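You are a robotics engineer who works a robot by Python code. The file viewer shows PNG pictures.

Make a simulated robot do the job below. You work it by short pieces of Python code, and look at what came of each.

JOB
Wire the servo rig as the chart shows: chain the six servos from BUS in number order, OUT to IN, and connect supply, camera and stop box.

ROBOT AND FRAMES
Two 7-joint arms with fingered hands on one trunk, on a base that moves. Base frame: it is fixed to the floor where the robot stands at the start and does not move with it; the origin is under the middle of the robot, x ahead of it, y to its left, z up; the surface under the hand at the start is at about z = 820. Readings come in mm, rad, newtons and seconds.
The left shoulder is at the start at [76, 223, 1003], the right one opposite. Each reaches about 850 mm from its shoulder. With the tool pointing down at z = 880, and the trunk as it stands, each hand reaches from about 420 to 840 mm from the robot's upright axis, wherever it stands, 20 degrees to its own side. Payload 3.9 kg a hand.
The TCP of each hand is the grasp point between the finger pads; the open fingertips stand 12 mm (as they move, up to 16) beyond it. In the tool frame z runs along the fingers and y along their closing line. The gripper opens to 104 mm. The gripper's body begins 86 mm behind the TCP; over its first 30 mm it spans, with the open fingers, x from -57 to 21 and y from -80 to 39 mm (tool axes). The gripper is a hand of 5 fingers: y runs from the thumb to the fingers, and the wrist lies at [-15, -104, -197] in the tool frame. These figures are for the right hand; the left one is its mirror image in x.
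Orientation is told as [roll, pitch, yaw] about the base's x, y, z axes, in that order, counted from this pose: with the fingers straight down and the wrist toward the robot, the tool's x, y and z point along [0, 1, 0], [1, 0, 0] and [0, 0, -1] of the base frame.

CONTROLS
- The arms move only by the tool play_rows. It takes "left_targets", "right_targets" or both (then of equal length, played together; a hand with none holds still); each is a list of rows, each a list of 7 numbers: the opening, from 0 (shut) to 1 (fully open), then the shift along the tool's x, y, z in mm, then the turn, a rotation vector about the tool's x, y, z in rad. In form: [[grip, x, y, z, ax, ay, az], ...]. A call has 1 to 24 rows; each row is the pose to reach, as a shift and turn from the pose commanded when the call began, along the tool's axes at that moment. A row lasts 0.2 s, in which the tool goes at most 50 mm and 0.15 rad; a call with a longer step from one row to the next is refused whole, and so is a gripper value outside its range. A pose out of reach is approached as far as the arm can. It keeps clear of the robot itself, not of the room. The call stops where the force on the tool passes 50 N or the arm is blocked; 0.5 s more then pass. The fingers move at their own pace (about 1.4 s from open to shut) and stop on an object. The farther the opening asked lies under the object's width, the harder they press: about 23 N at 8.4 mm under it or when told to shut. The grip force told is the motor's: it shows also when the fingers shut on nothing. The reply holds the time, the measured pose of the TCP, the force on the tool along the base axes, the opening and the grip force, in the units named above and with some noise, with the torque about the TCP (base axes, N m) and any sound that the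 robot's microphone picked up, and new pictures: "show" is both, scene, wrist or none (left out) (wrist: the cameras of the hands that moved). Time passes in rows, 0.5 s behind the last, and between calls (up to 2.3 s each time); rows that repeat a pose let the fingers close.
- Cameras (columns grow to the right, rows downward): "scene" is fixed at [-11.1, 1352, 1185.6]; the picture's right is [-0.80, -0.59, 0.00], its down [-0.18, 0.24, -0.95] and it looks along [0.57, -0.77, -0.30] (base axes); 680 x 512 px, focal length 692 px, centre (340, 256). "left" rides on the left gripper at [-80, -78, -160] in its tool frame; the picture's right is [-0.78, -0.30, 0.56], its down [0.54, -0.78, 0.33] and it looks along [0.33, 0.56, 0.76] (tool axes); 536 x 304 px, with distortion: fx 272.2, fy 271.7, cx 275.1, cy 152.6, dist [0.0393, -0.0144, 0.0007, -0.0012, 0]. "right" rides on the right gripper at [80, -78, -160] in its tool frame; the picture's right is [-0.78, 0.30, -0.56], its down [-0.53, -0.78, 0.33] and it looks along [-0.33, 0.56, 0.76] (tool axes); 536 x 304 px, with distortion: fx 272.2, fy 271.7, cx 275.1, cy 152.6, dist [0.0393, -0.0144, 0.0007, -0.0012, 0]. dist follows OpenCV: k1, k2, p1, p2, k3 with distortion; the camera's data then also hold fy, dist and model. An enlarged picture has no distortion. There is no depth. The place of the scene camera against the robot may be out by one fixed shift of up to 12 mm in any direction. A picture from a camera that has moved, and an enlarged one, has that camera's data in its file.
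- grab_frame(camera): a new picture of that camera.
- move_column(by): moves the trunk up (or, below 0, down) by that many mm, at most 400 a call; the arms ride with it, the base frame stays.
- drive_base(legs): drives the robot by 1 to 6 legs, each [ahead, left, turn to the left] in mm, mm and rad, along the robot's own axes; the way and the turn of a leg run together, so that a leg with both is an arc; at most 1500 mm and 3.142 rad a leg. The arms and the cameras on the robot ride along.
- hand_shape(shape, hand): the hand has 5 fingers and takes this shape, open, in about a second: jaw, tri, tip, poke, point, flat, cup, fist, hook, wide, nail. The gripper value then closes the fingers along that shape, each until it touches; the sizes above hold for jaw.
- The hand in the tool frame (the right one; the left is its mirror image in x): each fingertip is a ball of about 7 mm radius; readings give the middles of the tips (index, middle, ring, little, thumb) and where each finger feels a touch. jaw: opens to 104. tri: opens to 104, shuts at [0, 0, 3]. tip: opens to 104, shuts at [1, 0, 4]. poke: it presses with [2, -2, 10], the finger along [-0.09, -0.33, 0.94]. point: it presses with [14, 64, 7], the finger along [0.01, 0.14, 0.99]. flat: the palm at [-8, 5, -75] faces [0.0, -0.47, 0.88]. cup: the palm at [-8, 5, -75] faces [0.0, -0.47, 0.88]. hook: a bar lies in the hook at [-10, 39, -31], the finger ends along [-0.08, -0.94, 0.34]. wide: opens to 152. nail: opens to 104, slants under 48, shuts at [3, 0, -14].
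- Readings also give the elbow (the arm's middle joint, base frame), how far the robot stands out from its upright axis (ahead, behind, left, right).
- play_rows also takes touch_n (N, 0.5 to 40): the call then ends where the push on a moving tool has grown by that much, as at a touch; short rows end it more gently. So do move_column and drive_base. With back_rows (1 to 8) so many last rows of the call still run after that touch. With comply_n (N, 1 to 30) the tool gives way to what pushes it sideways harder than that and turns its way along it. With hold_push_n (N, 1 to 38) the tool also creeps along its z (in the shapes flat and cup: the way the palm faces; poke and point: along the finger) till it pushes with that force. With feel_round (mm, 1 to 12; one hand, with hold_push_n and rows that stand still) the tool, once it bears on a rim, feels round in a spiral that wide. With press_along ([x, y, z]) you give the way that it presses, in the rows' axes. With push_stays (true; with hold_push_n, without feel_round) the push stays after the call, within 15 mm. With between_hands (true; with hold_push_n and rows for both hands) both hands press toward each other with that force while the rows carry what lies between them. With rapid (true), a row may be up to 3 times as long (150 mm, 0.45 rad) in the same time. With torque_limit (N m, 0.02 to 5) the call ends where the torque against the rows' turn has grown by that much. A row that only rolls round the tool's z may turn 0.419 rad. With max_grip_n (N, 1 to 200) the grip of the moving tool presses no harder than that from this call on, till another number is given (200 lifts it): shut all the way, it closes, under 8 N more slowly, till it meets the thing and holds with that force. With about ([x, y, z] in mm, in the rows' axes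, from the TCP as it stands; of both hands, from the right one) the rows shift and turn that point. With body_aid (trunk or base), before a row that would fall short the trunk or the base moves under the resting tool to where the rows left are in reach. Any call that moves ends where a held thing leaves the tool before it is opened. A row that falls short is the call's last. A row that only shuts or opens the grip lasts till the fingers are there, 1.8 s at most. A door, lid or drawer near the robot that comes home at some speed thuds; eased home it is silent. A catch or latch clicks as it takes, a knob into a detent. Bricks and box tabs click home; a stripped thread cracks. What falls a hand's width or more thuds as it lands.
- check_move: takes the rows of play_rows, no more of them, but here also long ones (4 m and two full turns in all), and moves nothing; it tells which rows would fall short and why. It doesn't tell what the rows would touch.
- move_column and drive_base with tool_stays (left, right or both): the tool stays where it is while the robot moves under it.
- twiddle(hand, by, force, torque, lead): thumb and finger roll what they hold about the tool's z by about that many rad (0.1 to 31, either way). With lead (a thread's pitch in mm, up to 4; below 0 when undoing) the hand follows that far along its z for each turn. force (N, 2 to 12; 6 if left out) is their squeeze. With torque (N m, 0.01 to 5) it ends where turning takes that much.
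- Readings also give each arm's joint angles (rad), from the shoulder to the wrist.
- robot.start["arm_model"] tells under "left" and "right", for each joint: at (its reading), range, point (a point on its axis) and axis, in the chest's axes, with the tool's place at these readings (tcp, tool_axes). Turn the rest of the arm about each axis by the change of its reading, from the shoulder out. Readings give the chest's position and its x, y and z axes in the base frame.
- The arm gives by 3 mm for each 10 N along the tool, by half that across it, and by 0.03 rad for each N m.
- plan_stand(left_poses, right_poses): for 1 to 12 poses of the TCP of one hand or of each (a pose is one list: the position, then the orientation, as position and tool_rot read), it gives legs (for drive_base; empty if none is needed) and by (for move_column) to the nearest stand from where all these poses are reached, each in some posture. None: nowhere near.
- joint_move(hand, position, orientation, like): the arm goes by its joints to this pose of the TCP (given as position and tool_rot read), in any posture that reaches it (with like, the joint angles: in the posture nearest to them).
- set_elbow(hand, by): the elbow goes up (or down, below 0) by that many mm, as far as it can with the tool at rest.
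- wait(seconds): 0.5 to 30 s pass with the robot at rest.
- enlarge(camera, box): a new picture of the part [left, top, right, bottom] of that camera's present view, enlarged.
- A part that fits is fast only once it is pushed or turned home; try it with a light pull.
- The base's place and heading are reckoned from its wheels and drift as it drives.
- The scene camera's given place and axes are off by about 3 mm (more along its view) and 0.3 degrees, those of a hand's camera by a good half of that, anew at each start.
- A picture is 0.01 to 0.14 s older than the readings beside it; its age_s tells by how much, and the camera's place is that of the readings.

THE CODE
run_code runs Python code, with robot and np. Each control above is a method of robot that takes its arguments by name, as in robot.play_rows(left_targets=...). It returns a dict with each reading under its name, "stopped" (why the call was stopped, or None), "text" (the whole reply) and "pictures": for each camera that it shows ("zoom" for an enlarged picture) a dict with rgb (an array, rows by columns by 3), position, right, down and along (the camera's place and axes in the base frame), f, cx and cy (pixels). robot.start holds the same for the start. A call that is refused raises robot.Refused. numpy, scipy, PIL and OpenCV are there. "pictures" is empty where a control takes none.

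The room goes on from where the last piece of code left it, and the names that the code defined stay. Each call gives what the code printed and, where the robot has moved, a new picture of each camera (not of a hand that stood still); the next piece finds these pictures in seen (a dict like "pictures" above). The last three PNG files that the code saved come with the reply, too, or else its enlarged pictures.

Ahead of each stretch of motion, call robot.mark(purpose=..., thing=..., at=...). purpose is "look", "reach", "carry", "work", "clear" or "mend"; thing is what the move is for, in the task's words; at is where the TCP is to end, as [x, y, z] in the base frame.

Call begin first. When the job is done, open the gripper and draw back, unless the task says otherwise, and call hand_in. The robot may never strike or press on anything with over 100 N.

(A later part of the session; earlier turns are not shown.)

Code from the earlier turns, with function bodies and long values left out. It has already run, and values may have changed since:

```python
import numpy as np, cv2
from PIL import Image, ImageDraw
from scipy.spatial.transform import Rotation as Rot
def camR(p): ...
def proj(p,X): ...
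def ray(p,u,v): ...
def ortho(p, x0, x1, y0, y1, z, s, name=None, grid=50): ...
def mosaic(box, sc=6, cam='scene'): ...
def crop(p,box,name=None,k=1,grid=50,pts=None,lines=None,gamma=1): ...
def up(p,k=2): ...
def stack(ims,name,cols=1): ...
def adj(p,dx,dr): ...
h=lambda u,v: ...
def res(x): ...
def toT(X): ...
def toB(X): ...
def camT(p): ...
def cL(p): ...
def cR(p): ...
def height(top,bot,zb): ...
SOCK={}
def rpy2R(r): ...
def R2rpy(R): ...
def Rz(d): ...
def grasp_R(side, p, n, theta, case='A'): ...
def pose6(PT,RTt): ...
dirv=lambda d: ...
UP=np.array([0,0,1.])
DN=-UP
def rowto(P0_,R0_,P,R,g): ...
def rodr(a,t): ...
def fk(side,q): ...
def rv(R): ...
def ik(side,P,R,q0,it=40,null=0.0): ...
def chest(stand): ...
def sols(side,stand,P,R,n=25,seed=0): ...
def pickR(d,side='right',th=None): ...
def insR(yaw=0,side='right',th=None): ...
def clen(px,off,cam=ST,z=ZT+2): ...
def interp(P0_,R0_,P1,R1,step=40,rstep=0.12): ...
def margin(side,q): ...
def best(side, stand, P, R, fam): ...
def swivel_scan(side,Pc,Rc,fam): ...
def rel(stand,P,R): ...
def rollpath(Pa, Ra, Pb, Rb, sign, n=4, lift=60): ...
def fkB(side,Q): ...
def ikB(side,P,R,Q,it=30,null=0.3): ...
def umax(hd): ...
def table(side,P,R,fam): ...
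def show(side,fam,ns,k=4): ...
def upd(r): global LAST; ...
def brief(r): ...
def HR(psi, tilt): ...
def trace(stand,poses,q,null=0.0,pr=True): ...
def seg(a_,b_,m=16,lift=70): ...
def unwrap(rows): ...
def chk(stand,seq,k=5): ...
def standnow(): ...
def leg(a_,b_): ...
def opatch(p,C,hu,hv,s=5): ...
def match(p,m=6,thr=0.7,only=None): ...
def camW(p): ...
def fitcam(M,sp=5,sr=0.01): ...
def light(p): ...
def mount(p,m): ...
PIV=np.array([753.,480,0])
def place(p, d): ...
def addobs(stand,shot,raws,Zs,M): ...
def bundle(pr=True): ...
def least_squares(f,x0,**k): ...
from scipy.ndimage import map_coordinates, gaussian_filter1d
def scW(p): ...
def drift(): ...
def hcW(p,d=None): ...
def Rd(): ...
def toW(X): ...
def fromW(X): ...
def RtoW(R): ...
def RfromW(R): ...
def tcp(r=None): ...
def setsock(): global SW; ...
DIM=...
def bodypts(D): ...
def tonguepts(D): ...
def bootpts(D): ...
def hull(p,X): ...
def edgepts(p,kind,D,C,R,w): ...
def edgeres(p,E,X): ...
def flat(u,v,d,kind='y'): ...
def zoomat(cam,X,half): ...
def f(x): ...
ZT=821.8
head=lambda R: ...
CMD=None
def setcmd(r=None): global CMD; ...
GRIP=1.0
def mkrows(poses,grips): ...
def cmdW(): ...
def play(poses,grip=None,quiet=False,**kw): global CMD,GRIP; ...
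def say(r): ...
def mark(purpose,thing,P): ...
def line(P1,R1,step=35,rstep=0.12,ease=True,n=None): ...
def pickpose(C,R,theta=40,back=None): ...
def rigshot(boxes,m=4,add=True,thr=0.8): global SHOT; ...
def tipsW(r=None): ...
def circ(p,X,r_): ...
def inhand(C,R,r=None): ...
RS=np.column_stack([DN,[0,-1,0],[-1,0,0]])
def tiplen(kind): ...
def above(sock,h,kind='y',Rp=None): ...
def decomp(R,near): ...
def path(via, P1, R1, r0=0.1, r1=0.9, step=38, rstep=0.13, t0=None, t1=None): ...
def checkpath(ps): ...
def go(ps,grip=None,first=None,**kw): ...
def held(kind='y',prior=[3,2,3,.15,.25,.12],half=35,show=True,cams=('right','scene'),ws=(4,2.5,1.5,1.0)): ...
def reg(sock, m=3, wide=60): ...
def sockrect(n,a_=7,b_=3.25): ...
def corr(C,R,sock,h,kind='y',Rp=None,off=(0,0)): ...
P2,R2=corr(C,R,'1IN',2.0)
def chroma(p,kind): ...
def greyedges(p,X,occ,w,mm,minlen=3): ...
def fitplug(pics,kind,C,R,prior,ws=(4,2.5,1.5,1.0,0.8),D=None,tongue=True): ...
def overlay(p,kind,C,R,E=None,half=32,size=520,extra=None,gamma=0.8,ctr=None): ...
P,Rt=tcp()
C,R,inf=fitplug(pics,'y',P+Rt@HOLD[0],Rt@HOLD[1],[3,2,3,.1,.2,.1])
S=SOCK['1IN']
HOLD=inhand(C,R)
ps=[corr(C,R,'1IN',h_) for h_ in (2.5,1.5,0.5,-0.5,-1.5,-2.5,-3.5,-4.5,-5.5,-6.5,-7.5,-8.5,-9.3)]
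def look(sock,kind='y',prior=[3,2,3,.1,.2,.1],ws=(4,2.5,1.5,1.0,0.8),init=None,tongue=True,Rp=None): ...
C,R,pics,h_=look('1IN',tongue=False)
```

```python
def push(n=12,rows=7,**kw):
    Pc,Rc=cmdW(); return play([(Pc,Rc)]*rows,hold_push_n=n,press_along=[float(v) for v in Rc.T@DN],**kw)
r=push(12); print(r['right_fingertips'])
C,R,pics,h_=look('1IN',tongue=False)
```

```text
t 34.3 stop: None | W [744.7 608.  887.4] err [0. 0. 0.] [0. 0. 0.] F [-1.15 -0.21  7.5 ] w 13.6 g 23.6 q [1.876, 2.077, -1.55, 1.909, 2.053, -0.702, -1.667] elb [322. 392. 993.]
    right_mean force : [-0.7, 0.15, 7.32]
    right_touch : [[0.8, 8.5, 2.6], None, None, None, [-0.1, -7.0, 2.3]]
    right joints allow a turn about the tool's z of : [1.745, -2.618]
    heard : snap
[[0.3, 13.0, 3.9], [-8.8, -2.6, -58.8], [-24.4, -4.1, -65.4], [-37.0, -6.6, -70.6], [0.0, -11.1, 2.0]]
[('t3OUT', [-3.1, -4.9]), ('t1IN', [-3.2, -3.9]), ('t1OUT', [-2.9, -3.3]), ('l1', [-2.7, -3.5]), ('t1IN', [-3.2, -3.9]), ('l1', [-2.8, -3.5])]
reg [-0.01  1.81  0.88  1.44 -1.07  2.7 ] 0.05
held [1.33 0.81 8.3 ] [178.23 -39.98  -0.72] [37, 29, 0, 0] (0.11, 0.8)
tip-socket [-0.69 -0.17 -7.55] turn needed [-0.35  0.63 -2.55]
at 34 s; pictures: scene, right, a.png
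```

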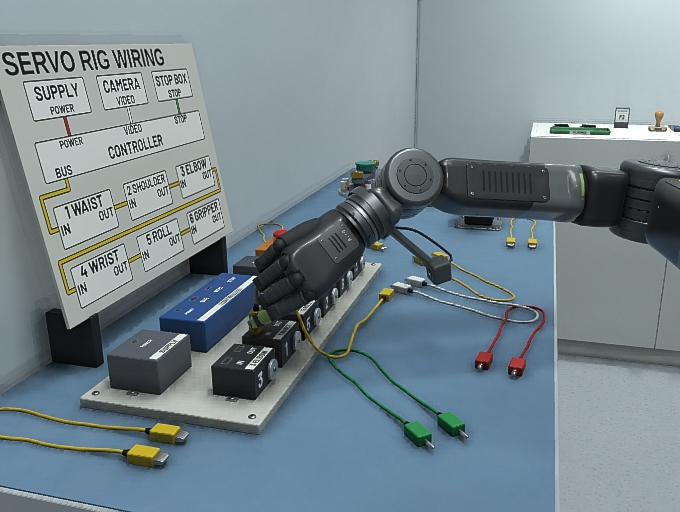

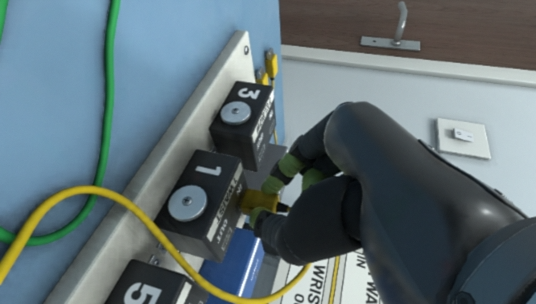

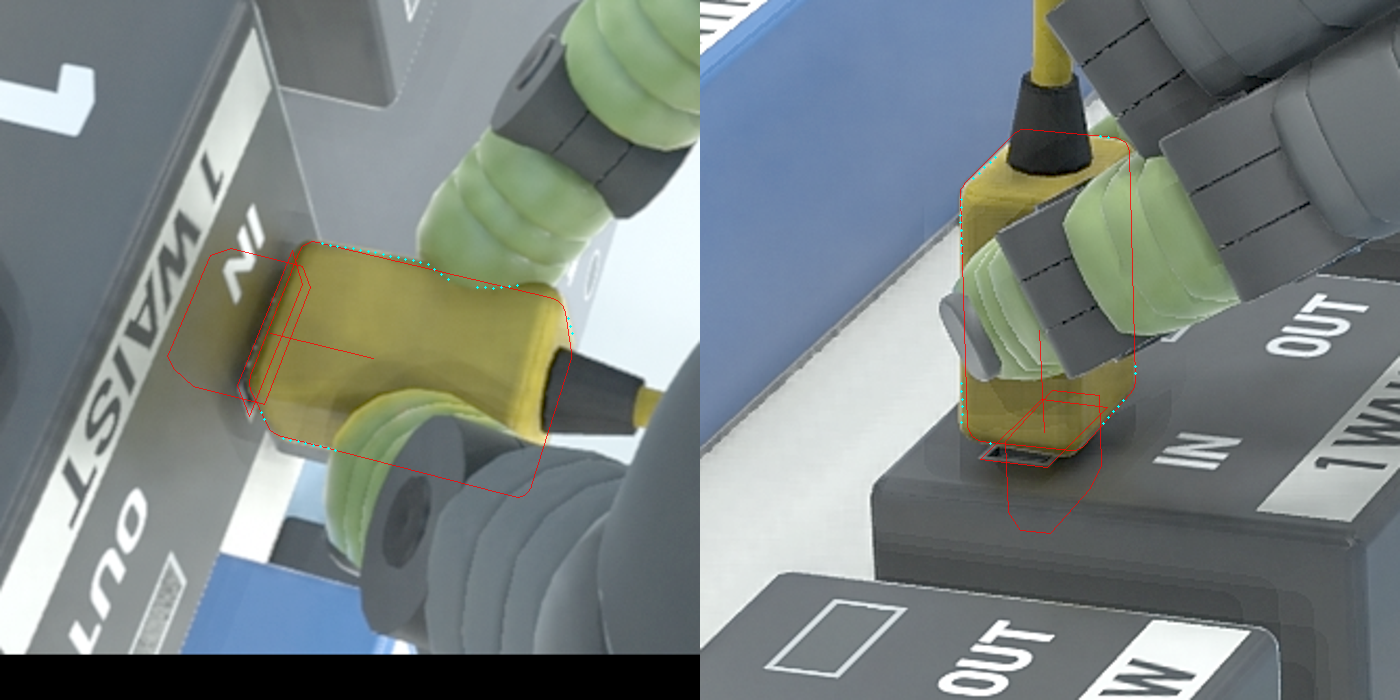

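```python
r=push(15,rows=6); print(r['right_fingertips'])
C,R,pics,h_=look('1IN',tongue=False)
```

```text
t 35.9 stop: None | W [743.68 606.99 883.7 ] err [0. 0. 0.] [0. 0. 0.] F [-0.62 -0.51 15.4 ] w 13.5 g 22.8 q [1.881, 2.08, -1.567, 1.911, 2.058, -0.686, -1.681] elb [321. 393. 991.]
    right_mean force : [-0.38, -0.47, 12.04]
    right_touch : [[-0.3, 8.6, 2.9], None, None, None, [-1.1, -7.7, 1.6]]
    right joints allow a turn about the tool's z of : [1.745, -2.618]
[[0.3, 13.0, 3.9], [-8.8, -2.6, -58.8], [-24.4, -4.1, -65.4], [-37.0, -6.6, -70.6], [-0.6, -11.2, 0.9]]
[('t3OUT', [-2.5, -2.5]), ('t1IN', [-2.3, -1.4]), ('t1OUT', [-1.9, -1.0]), ('l1', [-1.7, -1.1]), ('t1IN', [-2.2, -1.5]), ('l1', [-1.9, -1.2])]
reg [-0.38 -0.03  0.55  2.36 -0.81  0.87] 0.04
held [-1.17  1.74  7.65] [175.85 -40.71   1.06] [36, 30, 0, 0] (0.17, 0.68)
tip-socket [-0.2   0.31 -8.82] turn needed [-1.9   1.77 -3.67]
at 36 s; pictures: scene, a.png
```

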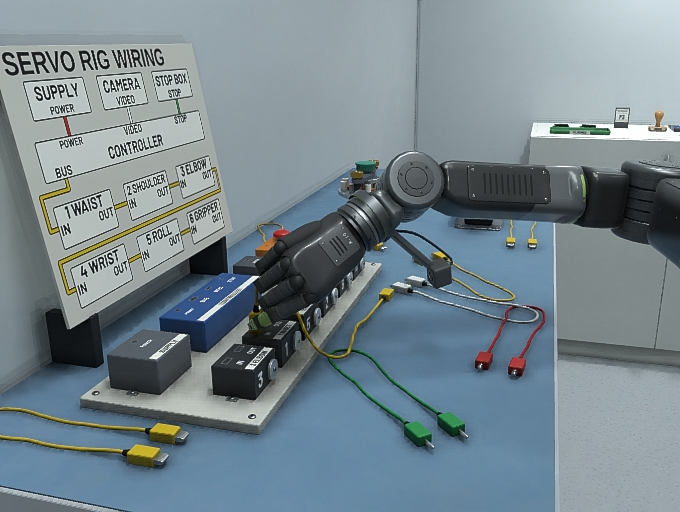

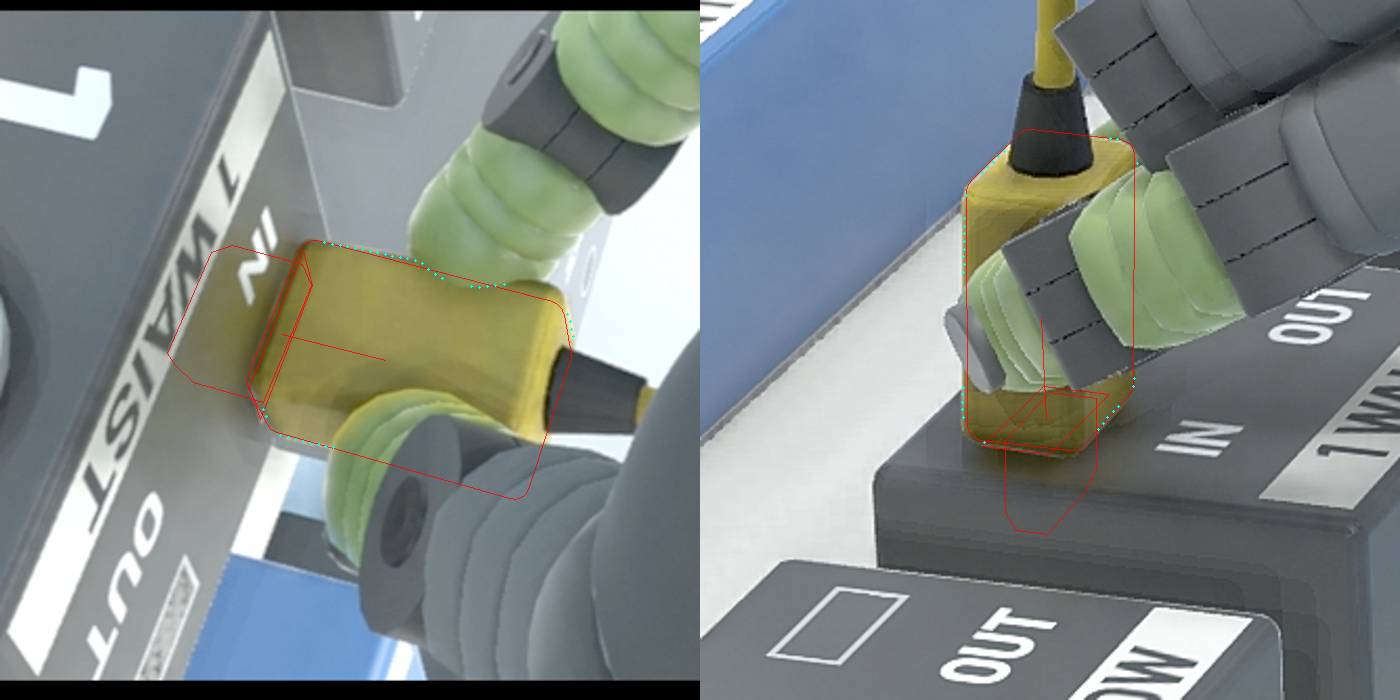

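```python
def uncrop(p,C,R,half,size,u,v):
    mm=p['f']/np.linalg.norm(C-p['position']); c_=proj(p,C+R[:,0]*6)[0]; hw=int(half*mm); l,t=int(c_[0])-hw,int(c_[1])-hw; k=size/(2*hw); return l+u/k,t+v/k
P,Rt=tcp(); S=SOCK['1IN']; p=pics[0]
def onplane(p,uv,X0,n):
    d=ray(p,*uv); return p['position']+d*((X0-p['position'])@n)/(d@n)
Pq=C-Rt@np.array([0.5,1.0,7.65])
for n,(u,v),x in [('idx DIP cap',(533,57),8),('thumb IP cap',(402,516),9.5),('idx tip',(478,215),0.3),('thumb nail',(345,553),2)]:
    X=onplane(p,uncrop(p,C,R,32,700,u,v),Pq+Rt[:,0]*x,Rt[:,0]); print(n,'tool',Rt.T@(X-Pq),'centre rel socket',X-Rt[:,0]*x-S)
p=pics[1]
for n,(u,v) in [('nail',(272,345)),('DIP',(342,310)),('PIP',(510,235))]:
    X=onplane(p,uncrop(p,C,R,32,700,u,v),Pq,Rt[:,0]); print(n,'surface: tool',Rt.T@(X-Pq),'rel socket',X-S)
pw=zoomat('scene',np.array([680,480,850.]),150); crop(pw,[0,0,680,512],'a.png',k=1.8,grid=0,gamma=0.8)
pz=zoomat('scene',np.array([650,350,828.]),40); crop(pz,[0,0,680,512],'b.png',grid=0); ortho(pz,600,700,290,410,ZT+11.3,6,'c.png',grid=10)
```

```text
idx DIP cap tool [ 8.   24.76 -9.13] centre rel socket [-13.65  23.07  24.18]
thumb IP cap tool [  9.5  -21.71 -18.82] centre rel socket [-21.01 -23.54  29.35]
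idx tip tool [ 0.3  17.07  6.43] centre rel socket [-1.53 15.62 14.24]
thumb nail tool [  2.   -18.03   4.17] centre rel socket [ -3.16 -19.51  14.96]
nail surface: tool [-0.    7.38 13.83] rel socket [4.25 6.04 9.39]
DIP surface: tool [-0.   26.07 -5.62] rel socket [-10.93  24.42  22.  ]
PIP surface: tool [  0.    75.35 -52.33] rel socket [-47.4   72.98  52.38]
at 36 s; pictures: a.png, b.png, c.png
```

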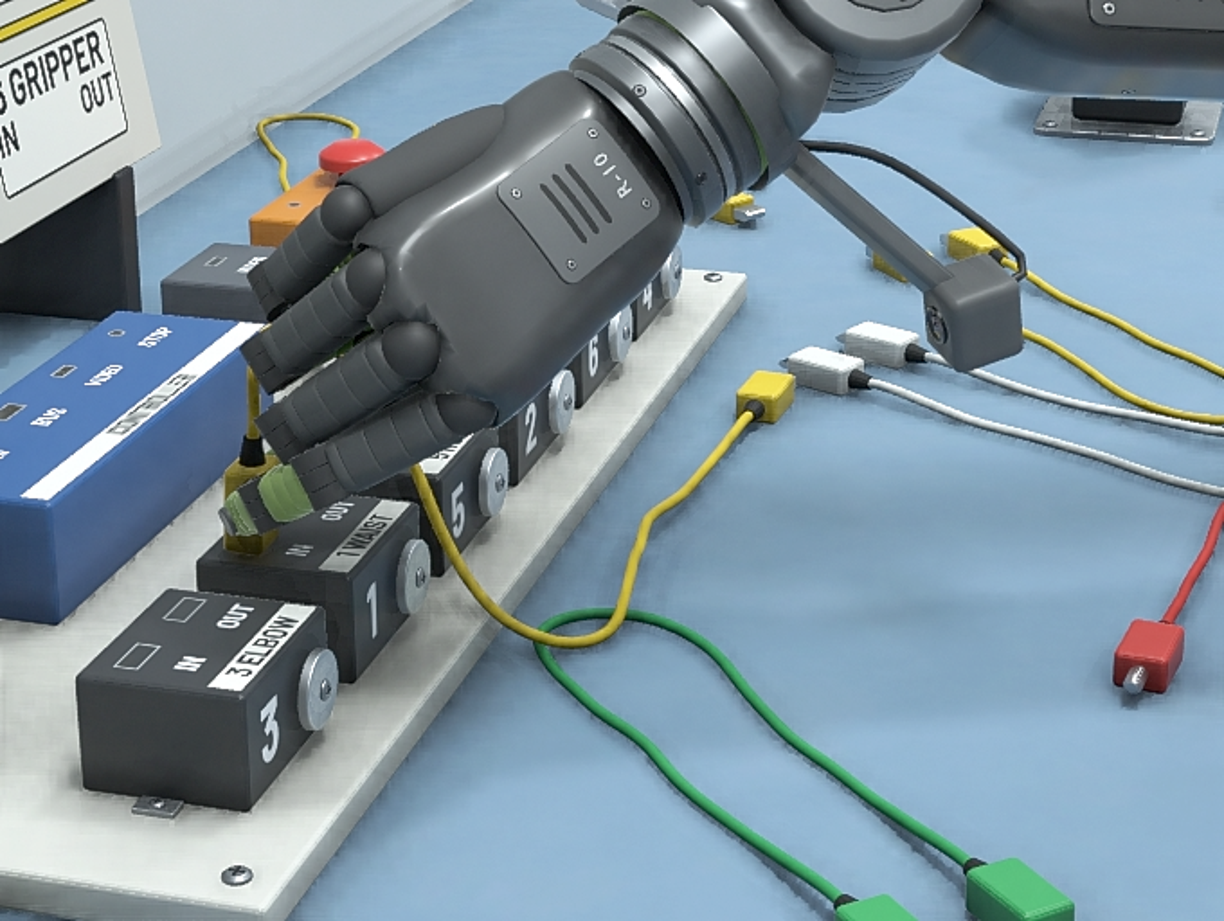

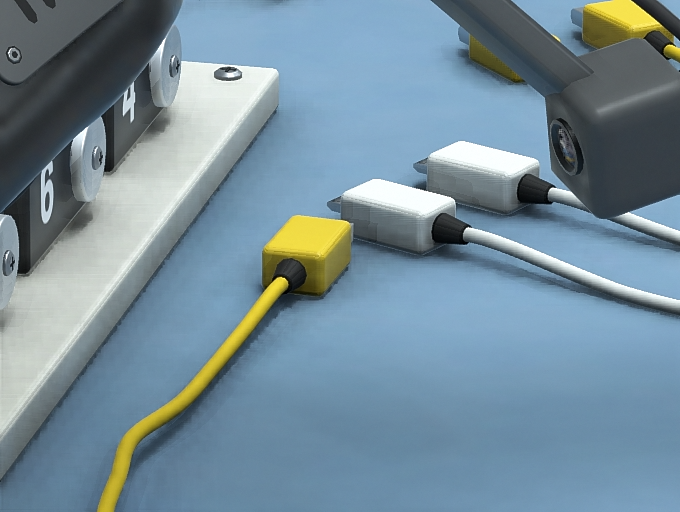

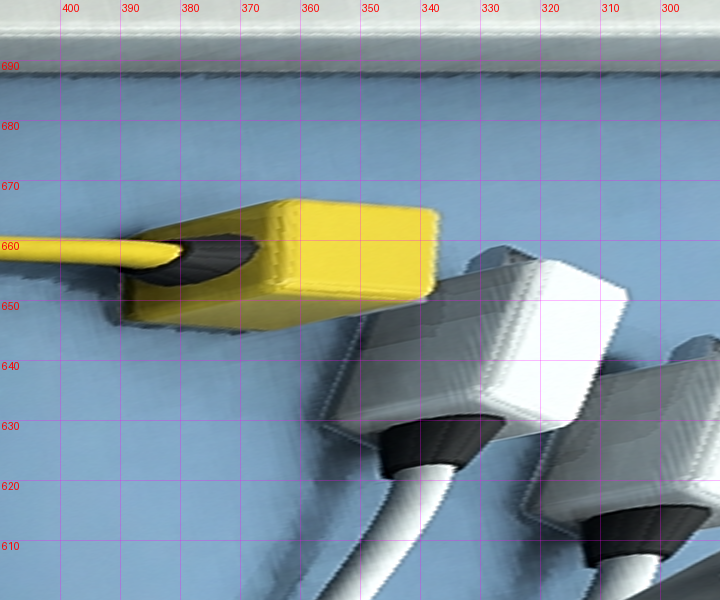

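```python
BIAS=np.array([0.5,1.8,0.3])
def toW(X): d=drift(); return Rd()@(toT(X)-PIV)+PIV+[d[0],d[1],0]+BIAS
def fromW(X): d=drift(); return toB(Rd().T@(np.array(X,float)-BIAS-PIV-[d[0],d[1],0])+PIV)
ZT=822.1; ZTOUCH=821.6
def findflat(u,v,d,kind='y',cams=('scene',),show='b.png',prior=None,ws=(5,3,2,1.5,1.0,0.8)):
    C,R=flat(u,v,d,kind); pics=[zoomat(c_,C,32) for c_ in cams]
    C,R,inf=fitplug(pics,kind,C,R,prior or [6,6,.15 if len(pics)==1 else .7,.01,.01,.25],ws=ws); print('plug',C,round(head(R),1),inf['n'],inf['med'])
    if show: stack([overlay(p,kind,C,R,half=35,size=600) for p in pics],show,cols=2)
    return C,R
def pickpose(C,R,theta=40,back=6.0,case='A',h=0.0):
    psi=head(R); Rt=HR(psi,theta) if case=='A' else HR(psi+180,-theta)
    c_=C-R[:,0]*back; c_=np.array([c_[0],c_[1],ZTOUCH+8.7+h]); return c_-Rt@np.array([0.5,0.5,5.1]),Rt
C,R=findflat(658,350,-93)
Pp,Rp=pickpose(C,R,45,6.5,'B'); print(Pp,decomp(Rp,80))
Pc,Rc=cmdW(); mark('clear','yellow cable plug in servo 1 IN',Pc+[-45,0,30])
ps=[(Pc+[0,0,1.5],Rc)]*2+[(Pc+d,Rc) for d in np.array([[-4,0,3.5],[-13,0,8],[-27,0,17],[-45,0,30]])]
r=play(ps,grip=0.24)
pw=zoomat('scene',np.array([720,520,860.]),140); crop(pw,[0,0,680,512],'a.png',k=1.8,grid=0,gamma=0.8)
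```

```text
plug [658.81 349.49 827.75] -93.3 [50, 0] (0.06, 1.0)
[658.86 359.26 834.26] (np.float64(86.73452239614528), np.float64(-45.0), array([0., 0., 0.]))
t 37.8 stop: None | W [702.11 609.16 907.  ] err [ 2.92  0.37 -7.  ] [-0.4   0.69  0.13] F [ 0.19 -0.07 -1.1 ] w 27.4 g 0.0 q [1.857, 2.197, -1.461, 2.047, 2.049, -0.75, -1.599] elb [282. 392. 995.]
    right joints allow a turn about the tool's z of : [1.745, -2.618]
at 38 s; pictures: scene, right, b.png, a.png
```

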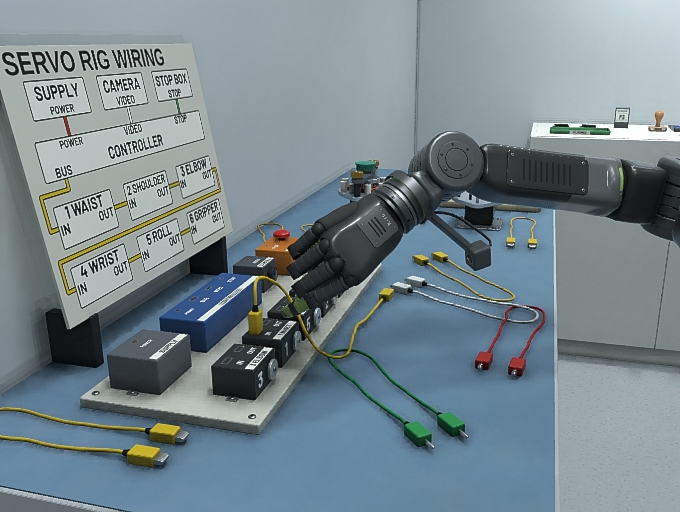

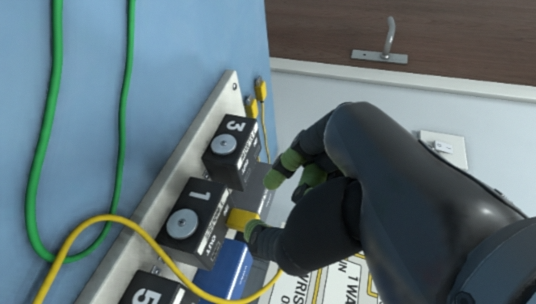

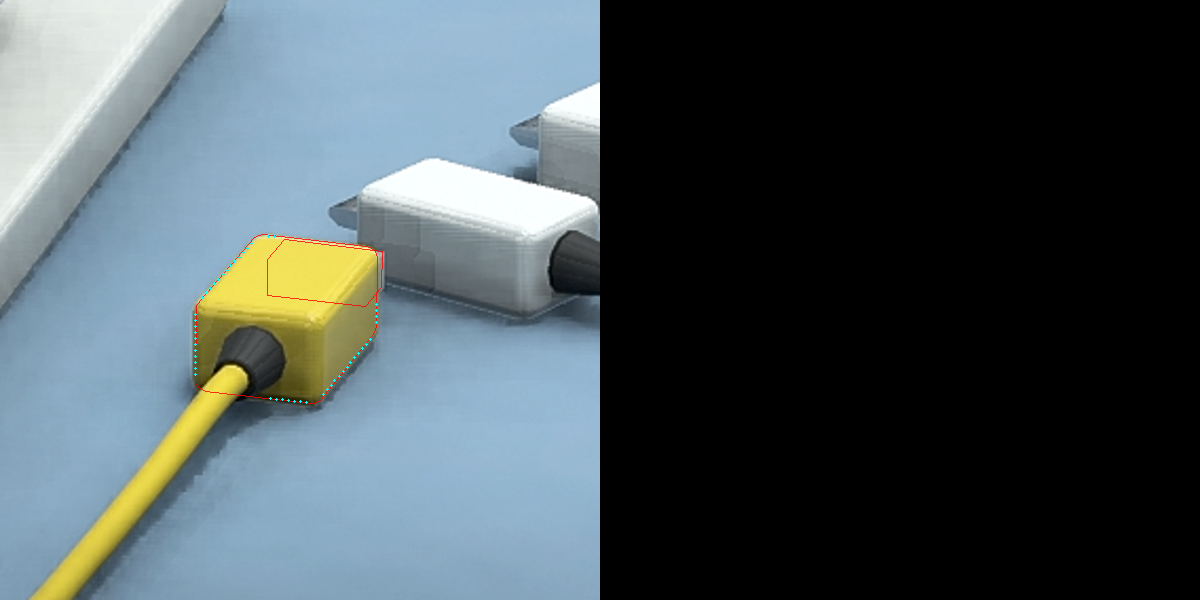

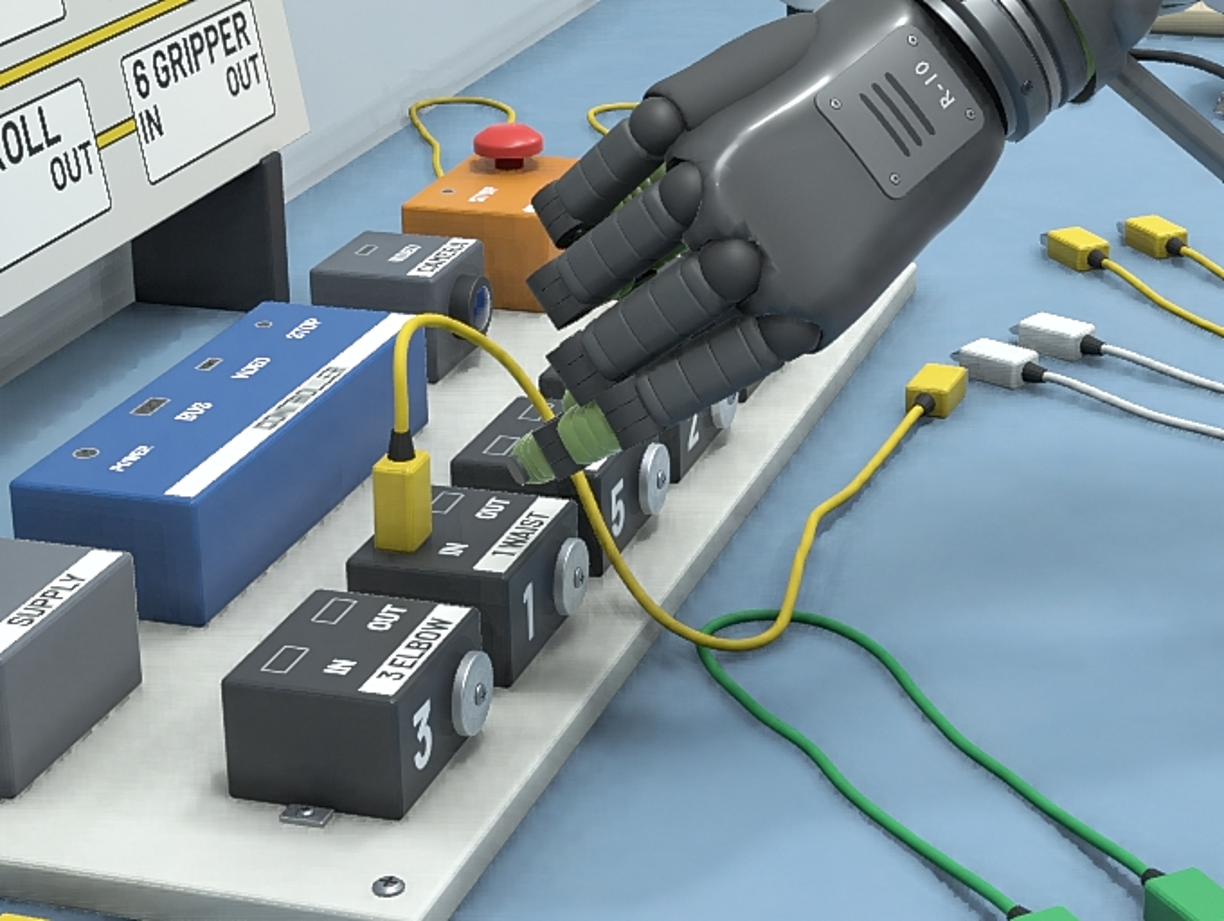

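```python
def play(poses,grip=None,quiet=False,**kw):
    global CMD,GRIP
    grips=[GRIP]*len(poses) if grip is None else (list(grip) if np.ndim(grip) else [grip]*len(poses))
    r=upd(robot.play_rows(right_targets=mkrows(poses,grips),**kw)); GRIP=grips[-1]
    CMD=(fromW(poses[-1][0]),RfromW(poses[-1][1]))
    if not quiet: say(r)
    setcmd(); return r
setcmd()
C,R=findflat(658.8,349.5,-93.3,show=None)
Pp,Rp=pickpose(C,R,50,7,'B'); Pc,Rc=cmdW()
mark('reach','other plug of the first yellow cable',Pp)
ps=path([[672,580,948],[660,450,925],Pp+[0,6,45]],Pp+UP*15,Rp,r0=0.1,r1=0.8); print(len(ps))
r=go(ps,grip=0.24)
def lookpick(C,R,kind='y'):
    pics=[zoomat('right',C+UP*6,36),zoomat('scene',C+UP*10,45)]
    C1,R1,inf=fitplug(pics[:1],kind,C,R,[4,4,.1,.01,.01,.1]); print('hand camera sees plug at',C1,round(head(R1),1),inf['n'],inf['med'])
    T=tipsW(); print('tips',T[0],T[4])
    stack([overlay(p,kind,C,R,half=45,size=650,extra=[circ(p,T[0],7),circ(p,T[4],7.8)],gamma=0.7) for p in pics],'a.png',cols=2)
    return C1,R1
lookpick(C,R)
```

```text
plug [658.81 349.28 827.75] -93.5 [50, 1] (0.06, 1.0)
17
t 41.6 stop: None | W [658.8  359.91 848.7 ] err [-0.16  0.04 -0.26] [ 0.14 -0.18  0.32] F [-0.44 -0.05  0.3 ] w 27.4 g 0.0 q [1.489, 2.192, -1.504, 2.056, 0.56, -1.218, 0.562] elb [ 291.  395. 1060.]
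    right joints allow a turn about the tool's z of : [1.222, -3.665]
hand camera sees plug at [653.65 354.39 827.73] -92.8 [49, 6] (0.05, 0.82)
tips [677.91 355.79 845.4 ] [638.2  360.43 847.06]
at 42 s; pictures: scene, right, a.png
```

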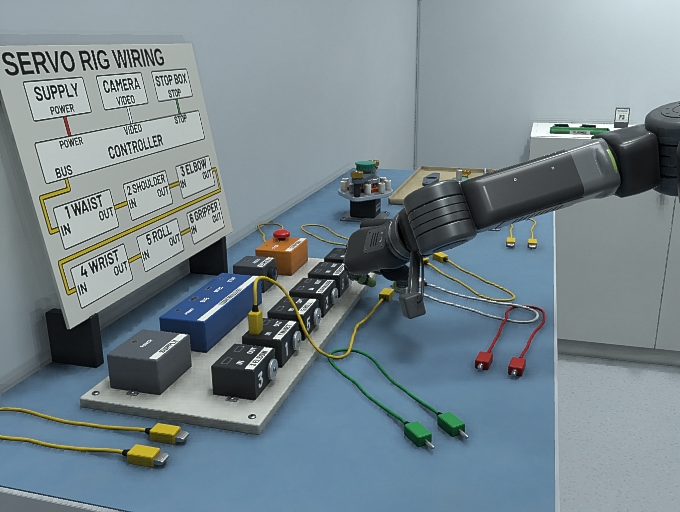

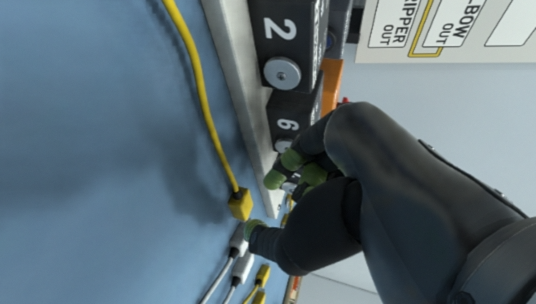

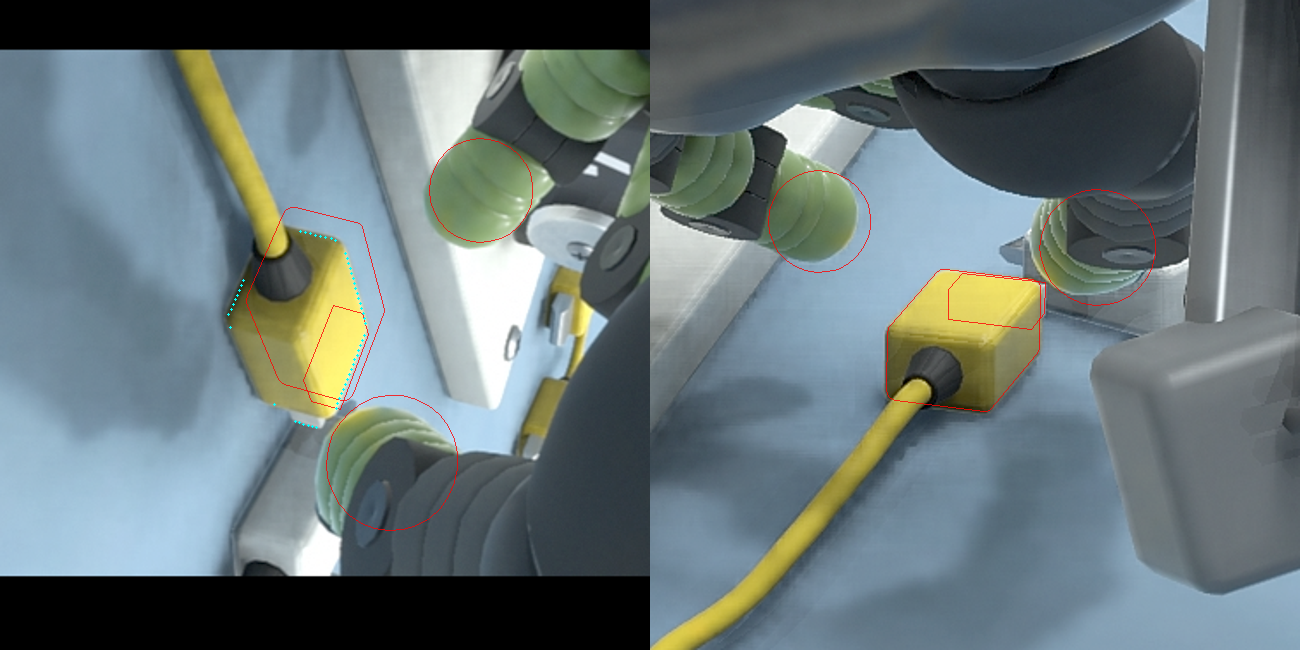

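```python
def grab(Pp,Rp,shift=(0,0,0),kind='y'):
    Pc,Rc=cmdW(); h0=Pc[2]-Pp[2]; T_=Pp+np.array(shift,float)
    hs=[h_ for h_ in (16,11,7,4,2.2,1,0,-1,-2,-3,-4) if h_<h0-2]
    r=play([(T_+UP*h_,Rp) for h_ in hs],touch_n=2.0)
    P,_=tcp(); print('touch height error',round(P[2]-Pp[2],1))
    if P[2]-Pp[2]>3.5: print('STOPPED HIGH - not closing'); return r
    Pc,Rc=cmdW(); r=play([(Pc,Rc)]*3,grip=0.0); print(r['right_fingertips'][0],r['right_fingertips'][4]); return r
r=grab(Pp,Rp,(-1.5,0,0))
HOLD=inhand(C,R); C,R,pics,h_=held()
```

```text
t 44.2 stop: stopped in row 10 (right hand): the force on the tool changed by as much as was asked; the commanded pose now lies on the row's line, as far along as the tool got | W [657.43 359.68 830.6 ] err [-0.03 -0.19  0.64] [-0.01  0.17 -0.31] F [-0.79 -0.67  0.3 ] w 23.9 g 7.4 q [1.482, 2.173, -1.557, 2.049, 0.525, -1.213, 0.613] elb [ 298.  398. 1059.]
    right_touch : [[0.6, 8.2, 2.1], None, None, None, [1.2, -7.7, 0.8]]
    right joints allow a turn about the tool's z of : [1.222, -2.443]
    stopped in row 10 (right hand) : the force on the tool changed by as much as was asked; the commanded pose now lies on the row's line, as far along as the tool got
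touch height error -3.4
t 45.1 stop: None | W [657.46 359.78 830.8 ] err [0.04 0.09 0.2 ] [0. 0. 0.] F [0.06 0.73 0.2 ] w 19.1 g 10.9 q [1.482, 2.173, -1.555, 2.049, 0.525, -1.213, 0.613] elb [ 298.  398. 1059.]
    right_mean force : [-0.22, -0.06, -0.12]
    right_touch : [[1.1, 8.3, 2.5], None, None, None, [-0.2, -8.1, 1.3]]
    right joints allow a turn about the tool's z of : [1.222, -2.443]
[0.7, 11.8, 3.1] [-0.4, -13.9, 1.9]
held [-5.07  2.15 13.87] [174.65 -47.4  177.61] [30, 25, 3, 0] (0.88, 0.12)
at 45 s; pictures: scene, right, a.png
```

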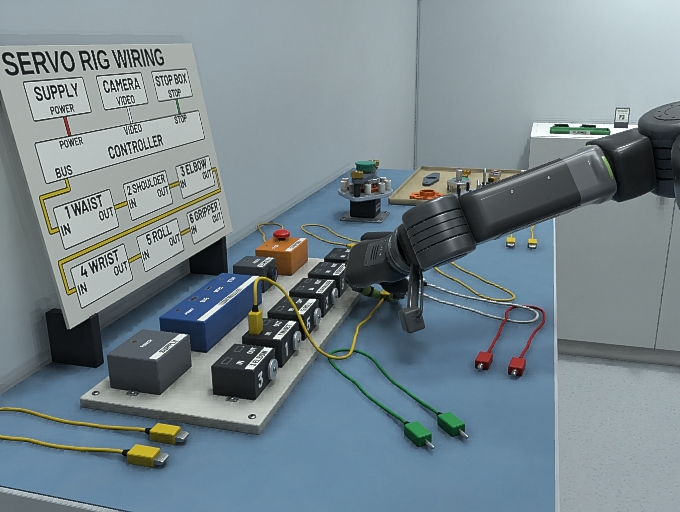

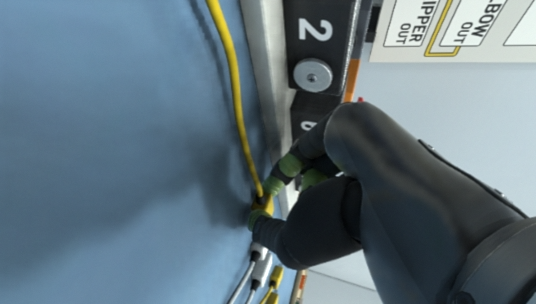

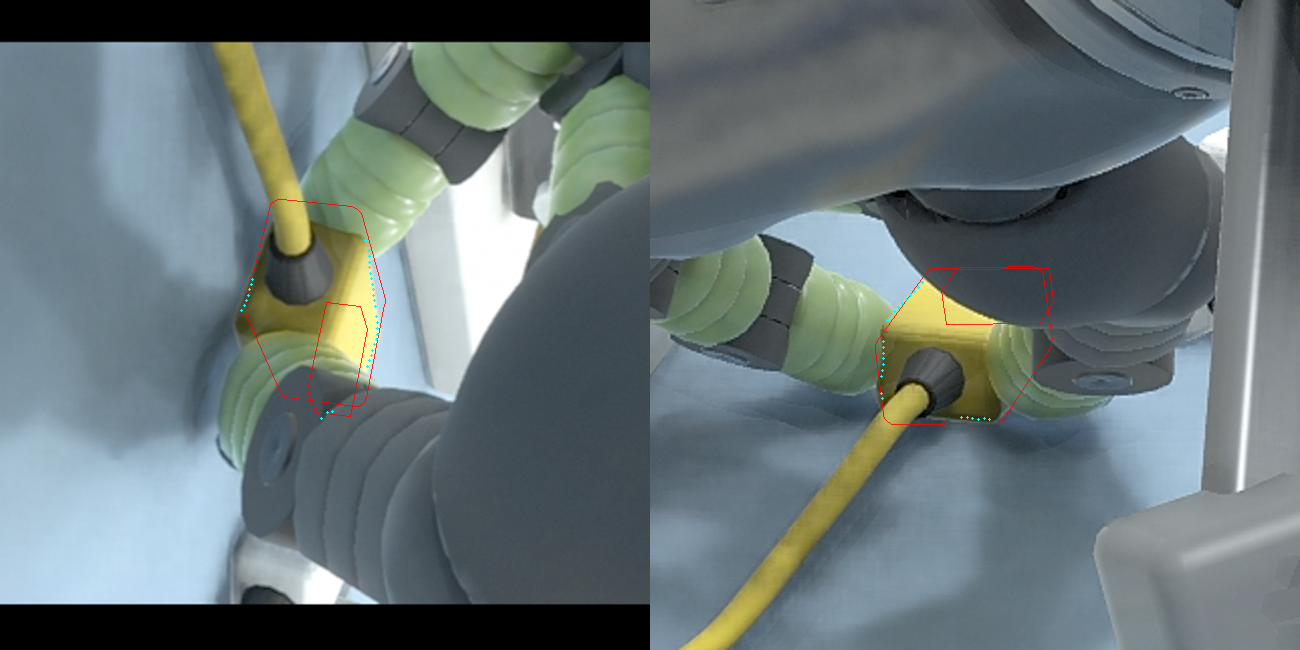

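```python
def heldcam(kind='y',init=None,prior=[3,3,3,.05,.08,.05],ws=(5,4,2.5,1.5,1.0,0.8),show='a.png'):
    global HOLD,HOLDC
    P,Rt=tcp(); C,R=init or (P-BIAS+Rt@HOLD[0],Rt@HOLD[1])
    p=zoomat('right',C+R[:,0]*5,32); C,R,inf=fitplug([p],kind,C,R,prior,ws=ws)
    HOLDC=(camR(p)@(C-p['position']),camR(p)@R); HOLD=inhand(C+BIAS,R)
    print('held (hand cam)',HOLD[0],Rot.from_matrix(HOLD[1]).as_euler('xyz',degrees=True),inf['n'],inf['med'])
    if show: overlay(p,kind,C,R,half=30,size=600,gamma=0.6).save(show)
    return C,R
P,Rt=tcp(); Rn=Rt.T@Rz(-93.5); HOLD=(np.array([0.5,0.2,3.5])+Rn[:,0]*7.5-Rn[:,2]*2.5,Rn); print(HOLD[0])
C,R=heldcam()
RSB=RS.copy()
P1,R1=above('BUS',14); print(P1,decomp(R1,80))
ps=path([P+[0,4,35],[735,345,990],[835,335,1010],[822,440,975],P1+[-18,-22,22]],P1,R1,r0=0.08,r1=0.75,step=42); print(len(ps),checkpath(ps))
for p,q in ps[::2]: print(p.round(),np.round(decomp(q,80)[:2]),'dist to 1IN',round(np.linalg.norm(p-SOCK['1IN']-UP*34)),'cam',(p+q@[80,-78,-160]).round(),'wrist',(p+q@[-15,-104,-197]).round())
```

```text
[-2.4   0.25 10.85]
held (hand cam) [-3.74 -1.08 11.25] [-179.92  -50.46  179.19] [33, 0] (0.05, 1.0)
[857.28 544.81 919.32] (np.float64(-0.543691862077992), np.float64(39.53947094244072), array([ 0.01, -0.  ,  0.01]))
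23 every row is in reach
[657. 363. 852.] [ 86. -50.] dist to 1IN 268 cam [591. 542. 894.] wrist [564. 511. 990.]
[670. 360. 914.] [ 79. -43.] dist to 1IN 262 cam [625. 539. 977.] wrist [ 591.  500. 1069.]
[695. 353. 956.] [ 69. -33.] dist to 1IN 268 cam [ 677.  525. 1047.] wrist [ 631.  478. 1130.]
[721. 348. 981.] [ 59. -22.] dist to 1IN 275 cam [ 723.  503. 1099.] wrist [ 663.  453. 1169.]
[746. 343. 994.] [ 49. -12.] dist to 1IN 282 cam [ 760.  479. 1134.] wrist [ 685.  431. 1190.]
[ 786.  339. 1003.] [39. -2.] dist to 1IN 291 cam [ 803.  453. 1160.] wrist [ 714.  413. 1200.]
[ 824.  336. 1009.] [29.  9.] dist to 1IN 303 cam [ 835.  430. 1179.] wrist [ 735.  404. 1202.]
[ 835.  337. 1009.] [19. 19.] dist to 1IN 305 cam [ 832.  417. 1187.] wrist [ 727.  408. 1192.]
[829. 370. 999.] [ 9. 29.] dist to 1IN 270 cam [ 808.  444. 1178.] wrist [ 705.  453. 1164.]
[822. 435. 977.] [-0. 39.] dist to 1IN 203 cam [ 783.  512. 1152.] wrist [ 686.  539. 1120.]
[835. 510. 949.] [-1. 40.] dist to 1IN 138 cam [ 795.  587. 1124.] wrist [ 699.  614. 1092.]
[857. 545. 919.] [-1. 40.] dist to 1IN 125 cam [ 818.  622. 1094.] wrist [ 721.  649. 1063.]
at 45 s; pictures: scene, a.png
```

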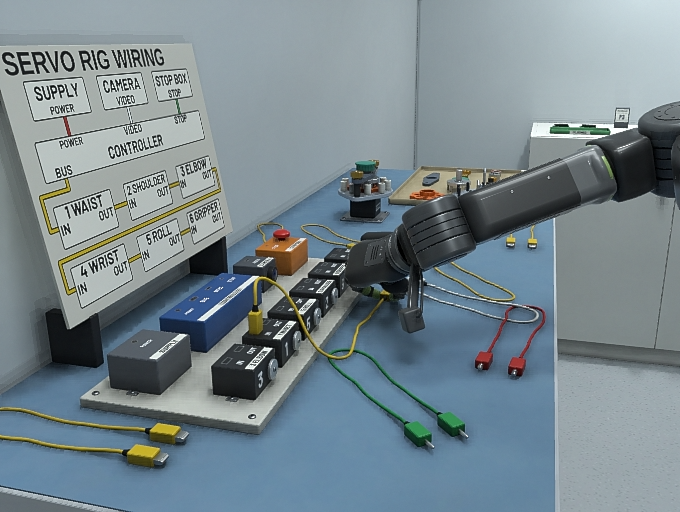

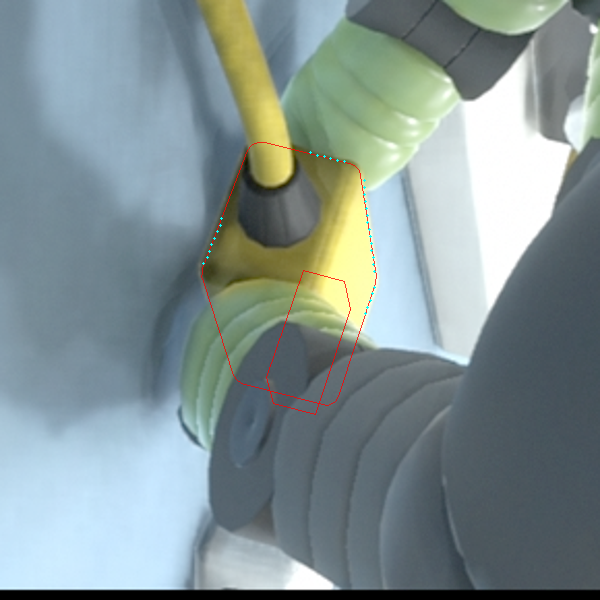

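```python
mark('carry','yellow cable plug to controller BUS',P1)
r=play(ps[:15])
def view(X=(760,500,880),half=150,name='b.png',k=1.8):
    pw=zoomat('scene',np.array(X,float),half); crop(pw,[0,0,680,512],name,k=k,grid=0,gamma=0.8); return pw
pw=view((780,480,920),170)
```

```text
t 49.4 stop: None | W [ 835.07  337.91 1010.  ] err [0.43 0.92 0.63] [-0.22 -0.03  0.1 ] F [-0.55  0.53  0.6 ] w 18.0 g 10.3 q [1.501, 1.461, -0.332, 0.934, 0.475, -1.634, 0.983] elb [ 496.  476. 1013.]
    right_touch : [[0.1, 8.8, 2.9], None, None, None, [0.9, -8.4, 2.5]]
    right joints allow a turn about the tool's z of : [0.524, -1.222]
at 49 s; pictures: scene, right, b.png
```

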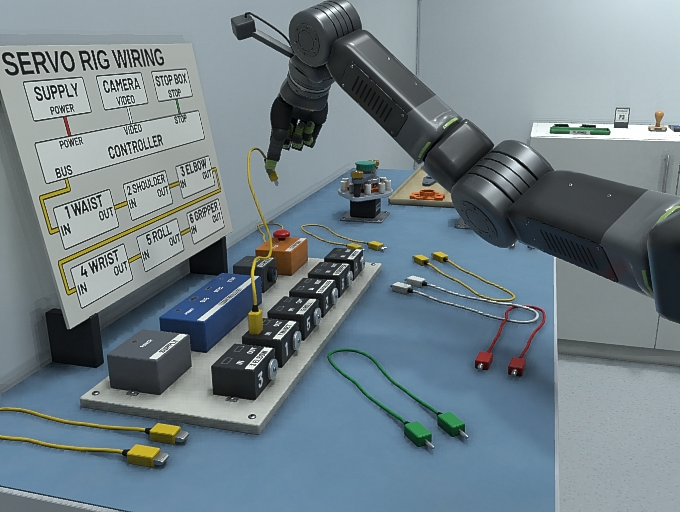

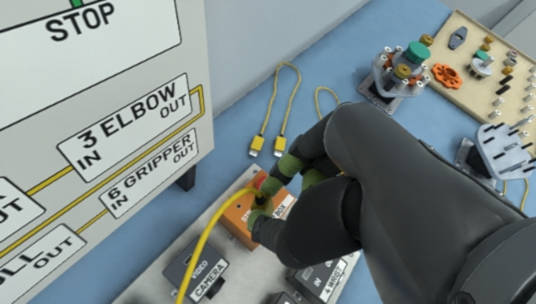

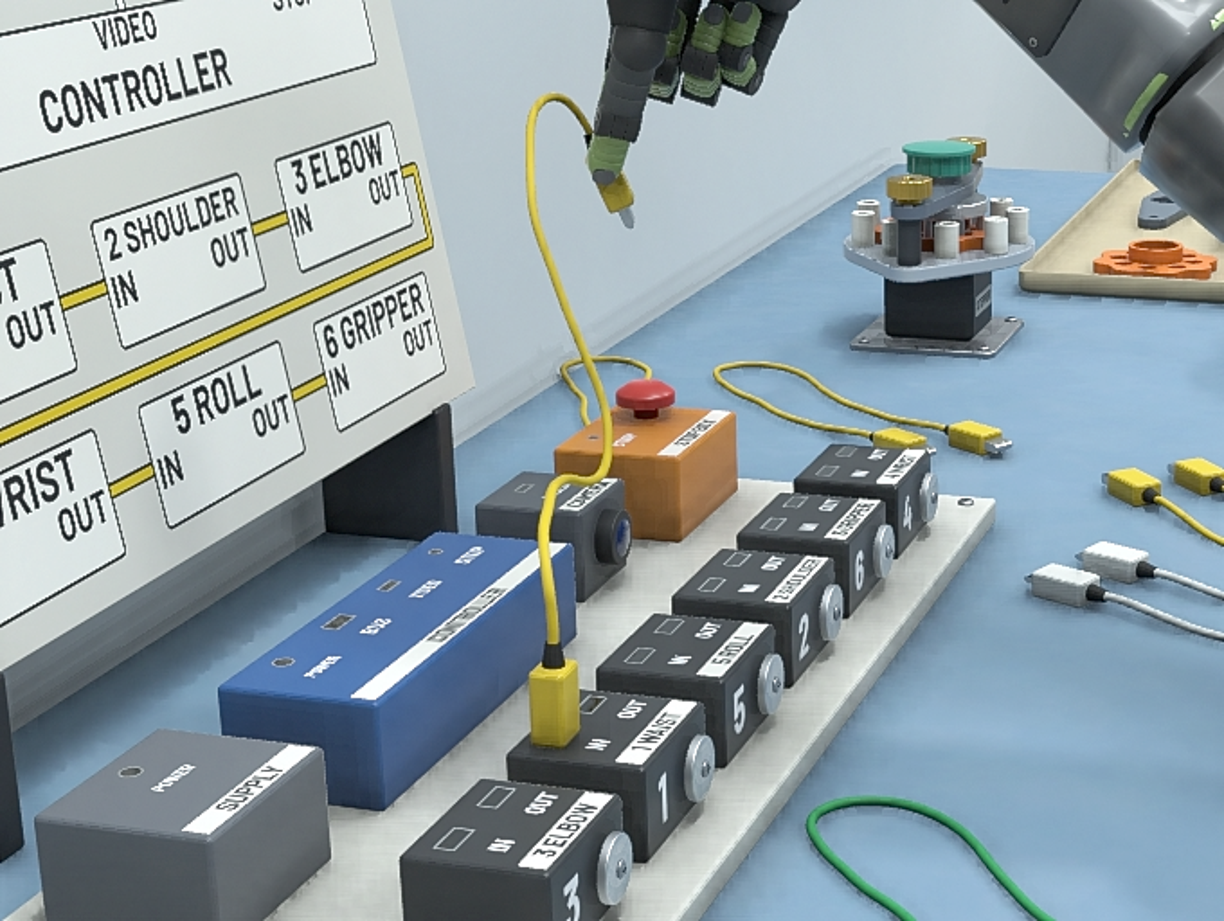

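```python
ps=path([[842,440,975],P1+[-8,-22,20]],P1,R1,r0=0.0,r1=0.6,step=42)
r=go(ps)
def look(sock,kind='y',prior=[3,3,3,.06,.1,.06],ws=(4,2.5,1.5,1.0,0.8),tongue=True,Rp=None,init=None):
    global HOLD,HOLDC
    S=SOCK[sock]; pics=[reg(sock),zoomat('scene',S+UP*18,35)]; p=pics[0]
    C,R=init or (p['position']+camR(p).T@HOLDC[0],camR(p).T@HOLDC[1])
    C,R,inf=fitplug(pics,kind,C,R,prior,ws=ws,tongue=tongue); h_=inhand(C,R); tip=C+R[:,0]*tiplen(kind)
    print('held',h_[0],Rot.from_matrix(h_[1]).as_euler('xyz',degrees=True),inf['n'],inf['med'])
    print('tip-socket',tip-S,'turn needed',np.degrees(rv((RS if Rp is None else Rp)@R.T)))
    ex=[sockrect(sock),np.array([S,S+UP*10])]
    stack([overlay(q,kind,C,R,half=34,size=700,gamma=0.6,extra=ex) for q in pics],'a.png',cols=2)
    if inf['med'] and inf['med'][1]>0.75: HOLD=h_; HOLDC=(camR(p)@(C-p['position']),camR(p)@R)
    return C,R,pics,inf
C,R,pics,inf=look('BUS'); pw=view((790,500,890),130)
```

```text
t 51.4 stop: None | W [854.79 544.43 920.2 ] err [-2.49 -0.38  0.88] [ 0.11  0.06 -0.07] F [ 0.79 -0.73  0.7 ] w 12.8 g 10.7 q [1.157, 1.508, -0.696, 1.651, 0.635, -1.733, 2.353] elb [486. 468. 995.]
    right_touch : [[0.0, 7.6, 3.9], None, None, None, [0.1, -8.3, 3.4]]
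    right joints allow a turn about the tool's z of : [1.047, -3.316]
[('sPWR', [0.6, -0.6]), ('tVID', [0.5, -0.8])]
reg [-0.38  0.33 -0.52  0.7   0.74  1.01] 0.01
held [-4.77 -0.31 12.1 ] [178.54 -47.52 178.47] [39, 40, 0, 24] (0.08, 0.79)
tip-socket [-3.89 -1.26 13.58] turn needed [ 0.32 -3.01 -2.01]
at 51 s; pictures: scene, right, a.png, b.png
```

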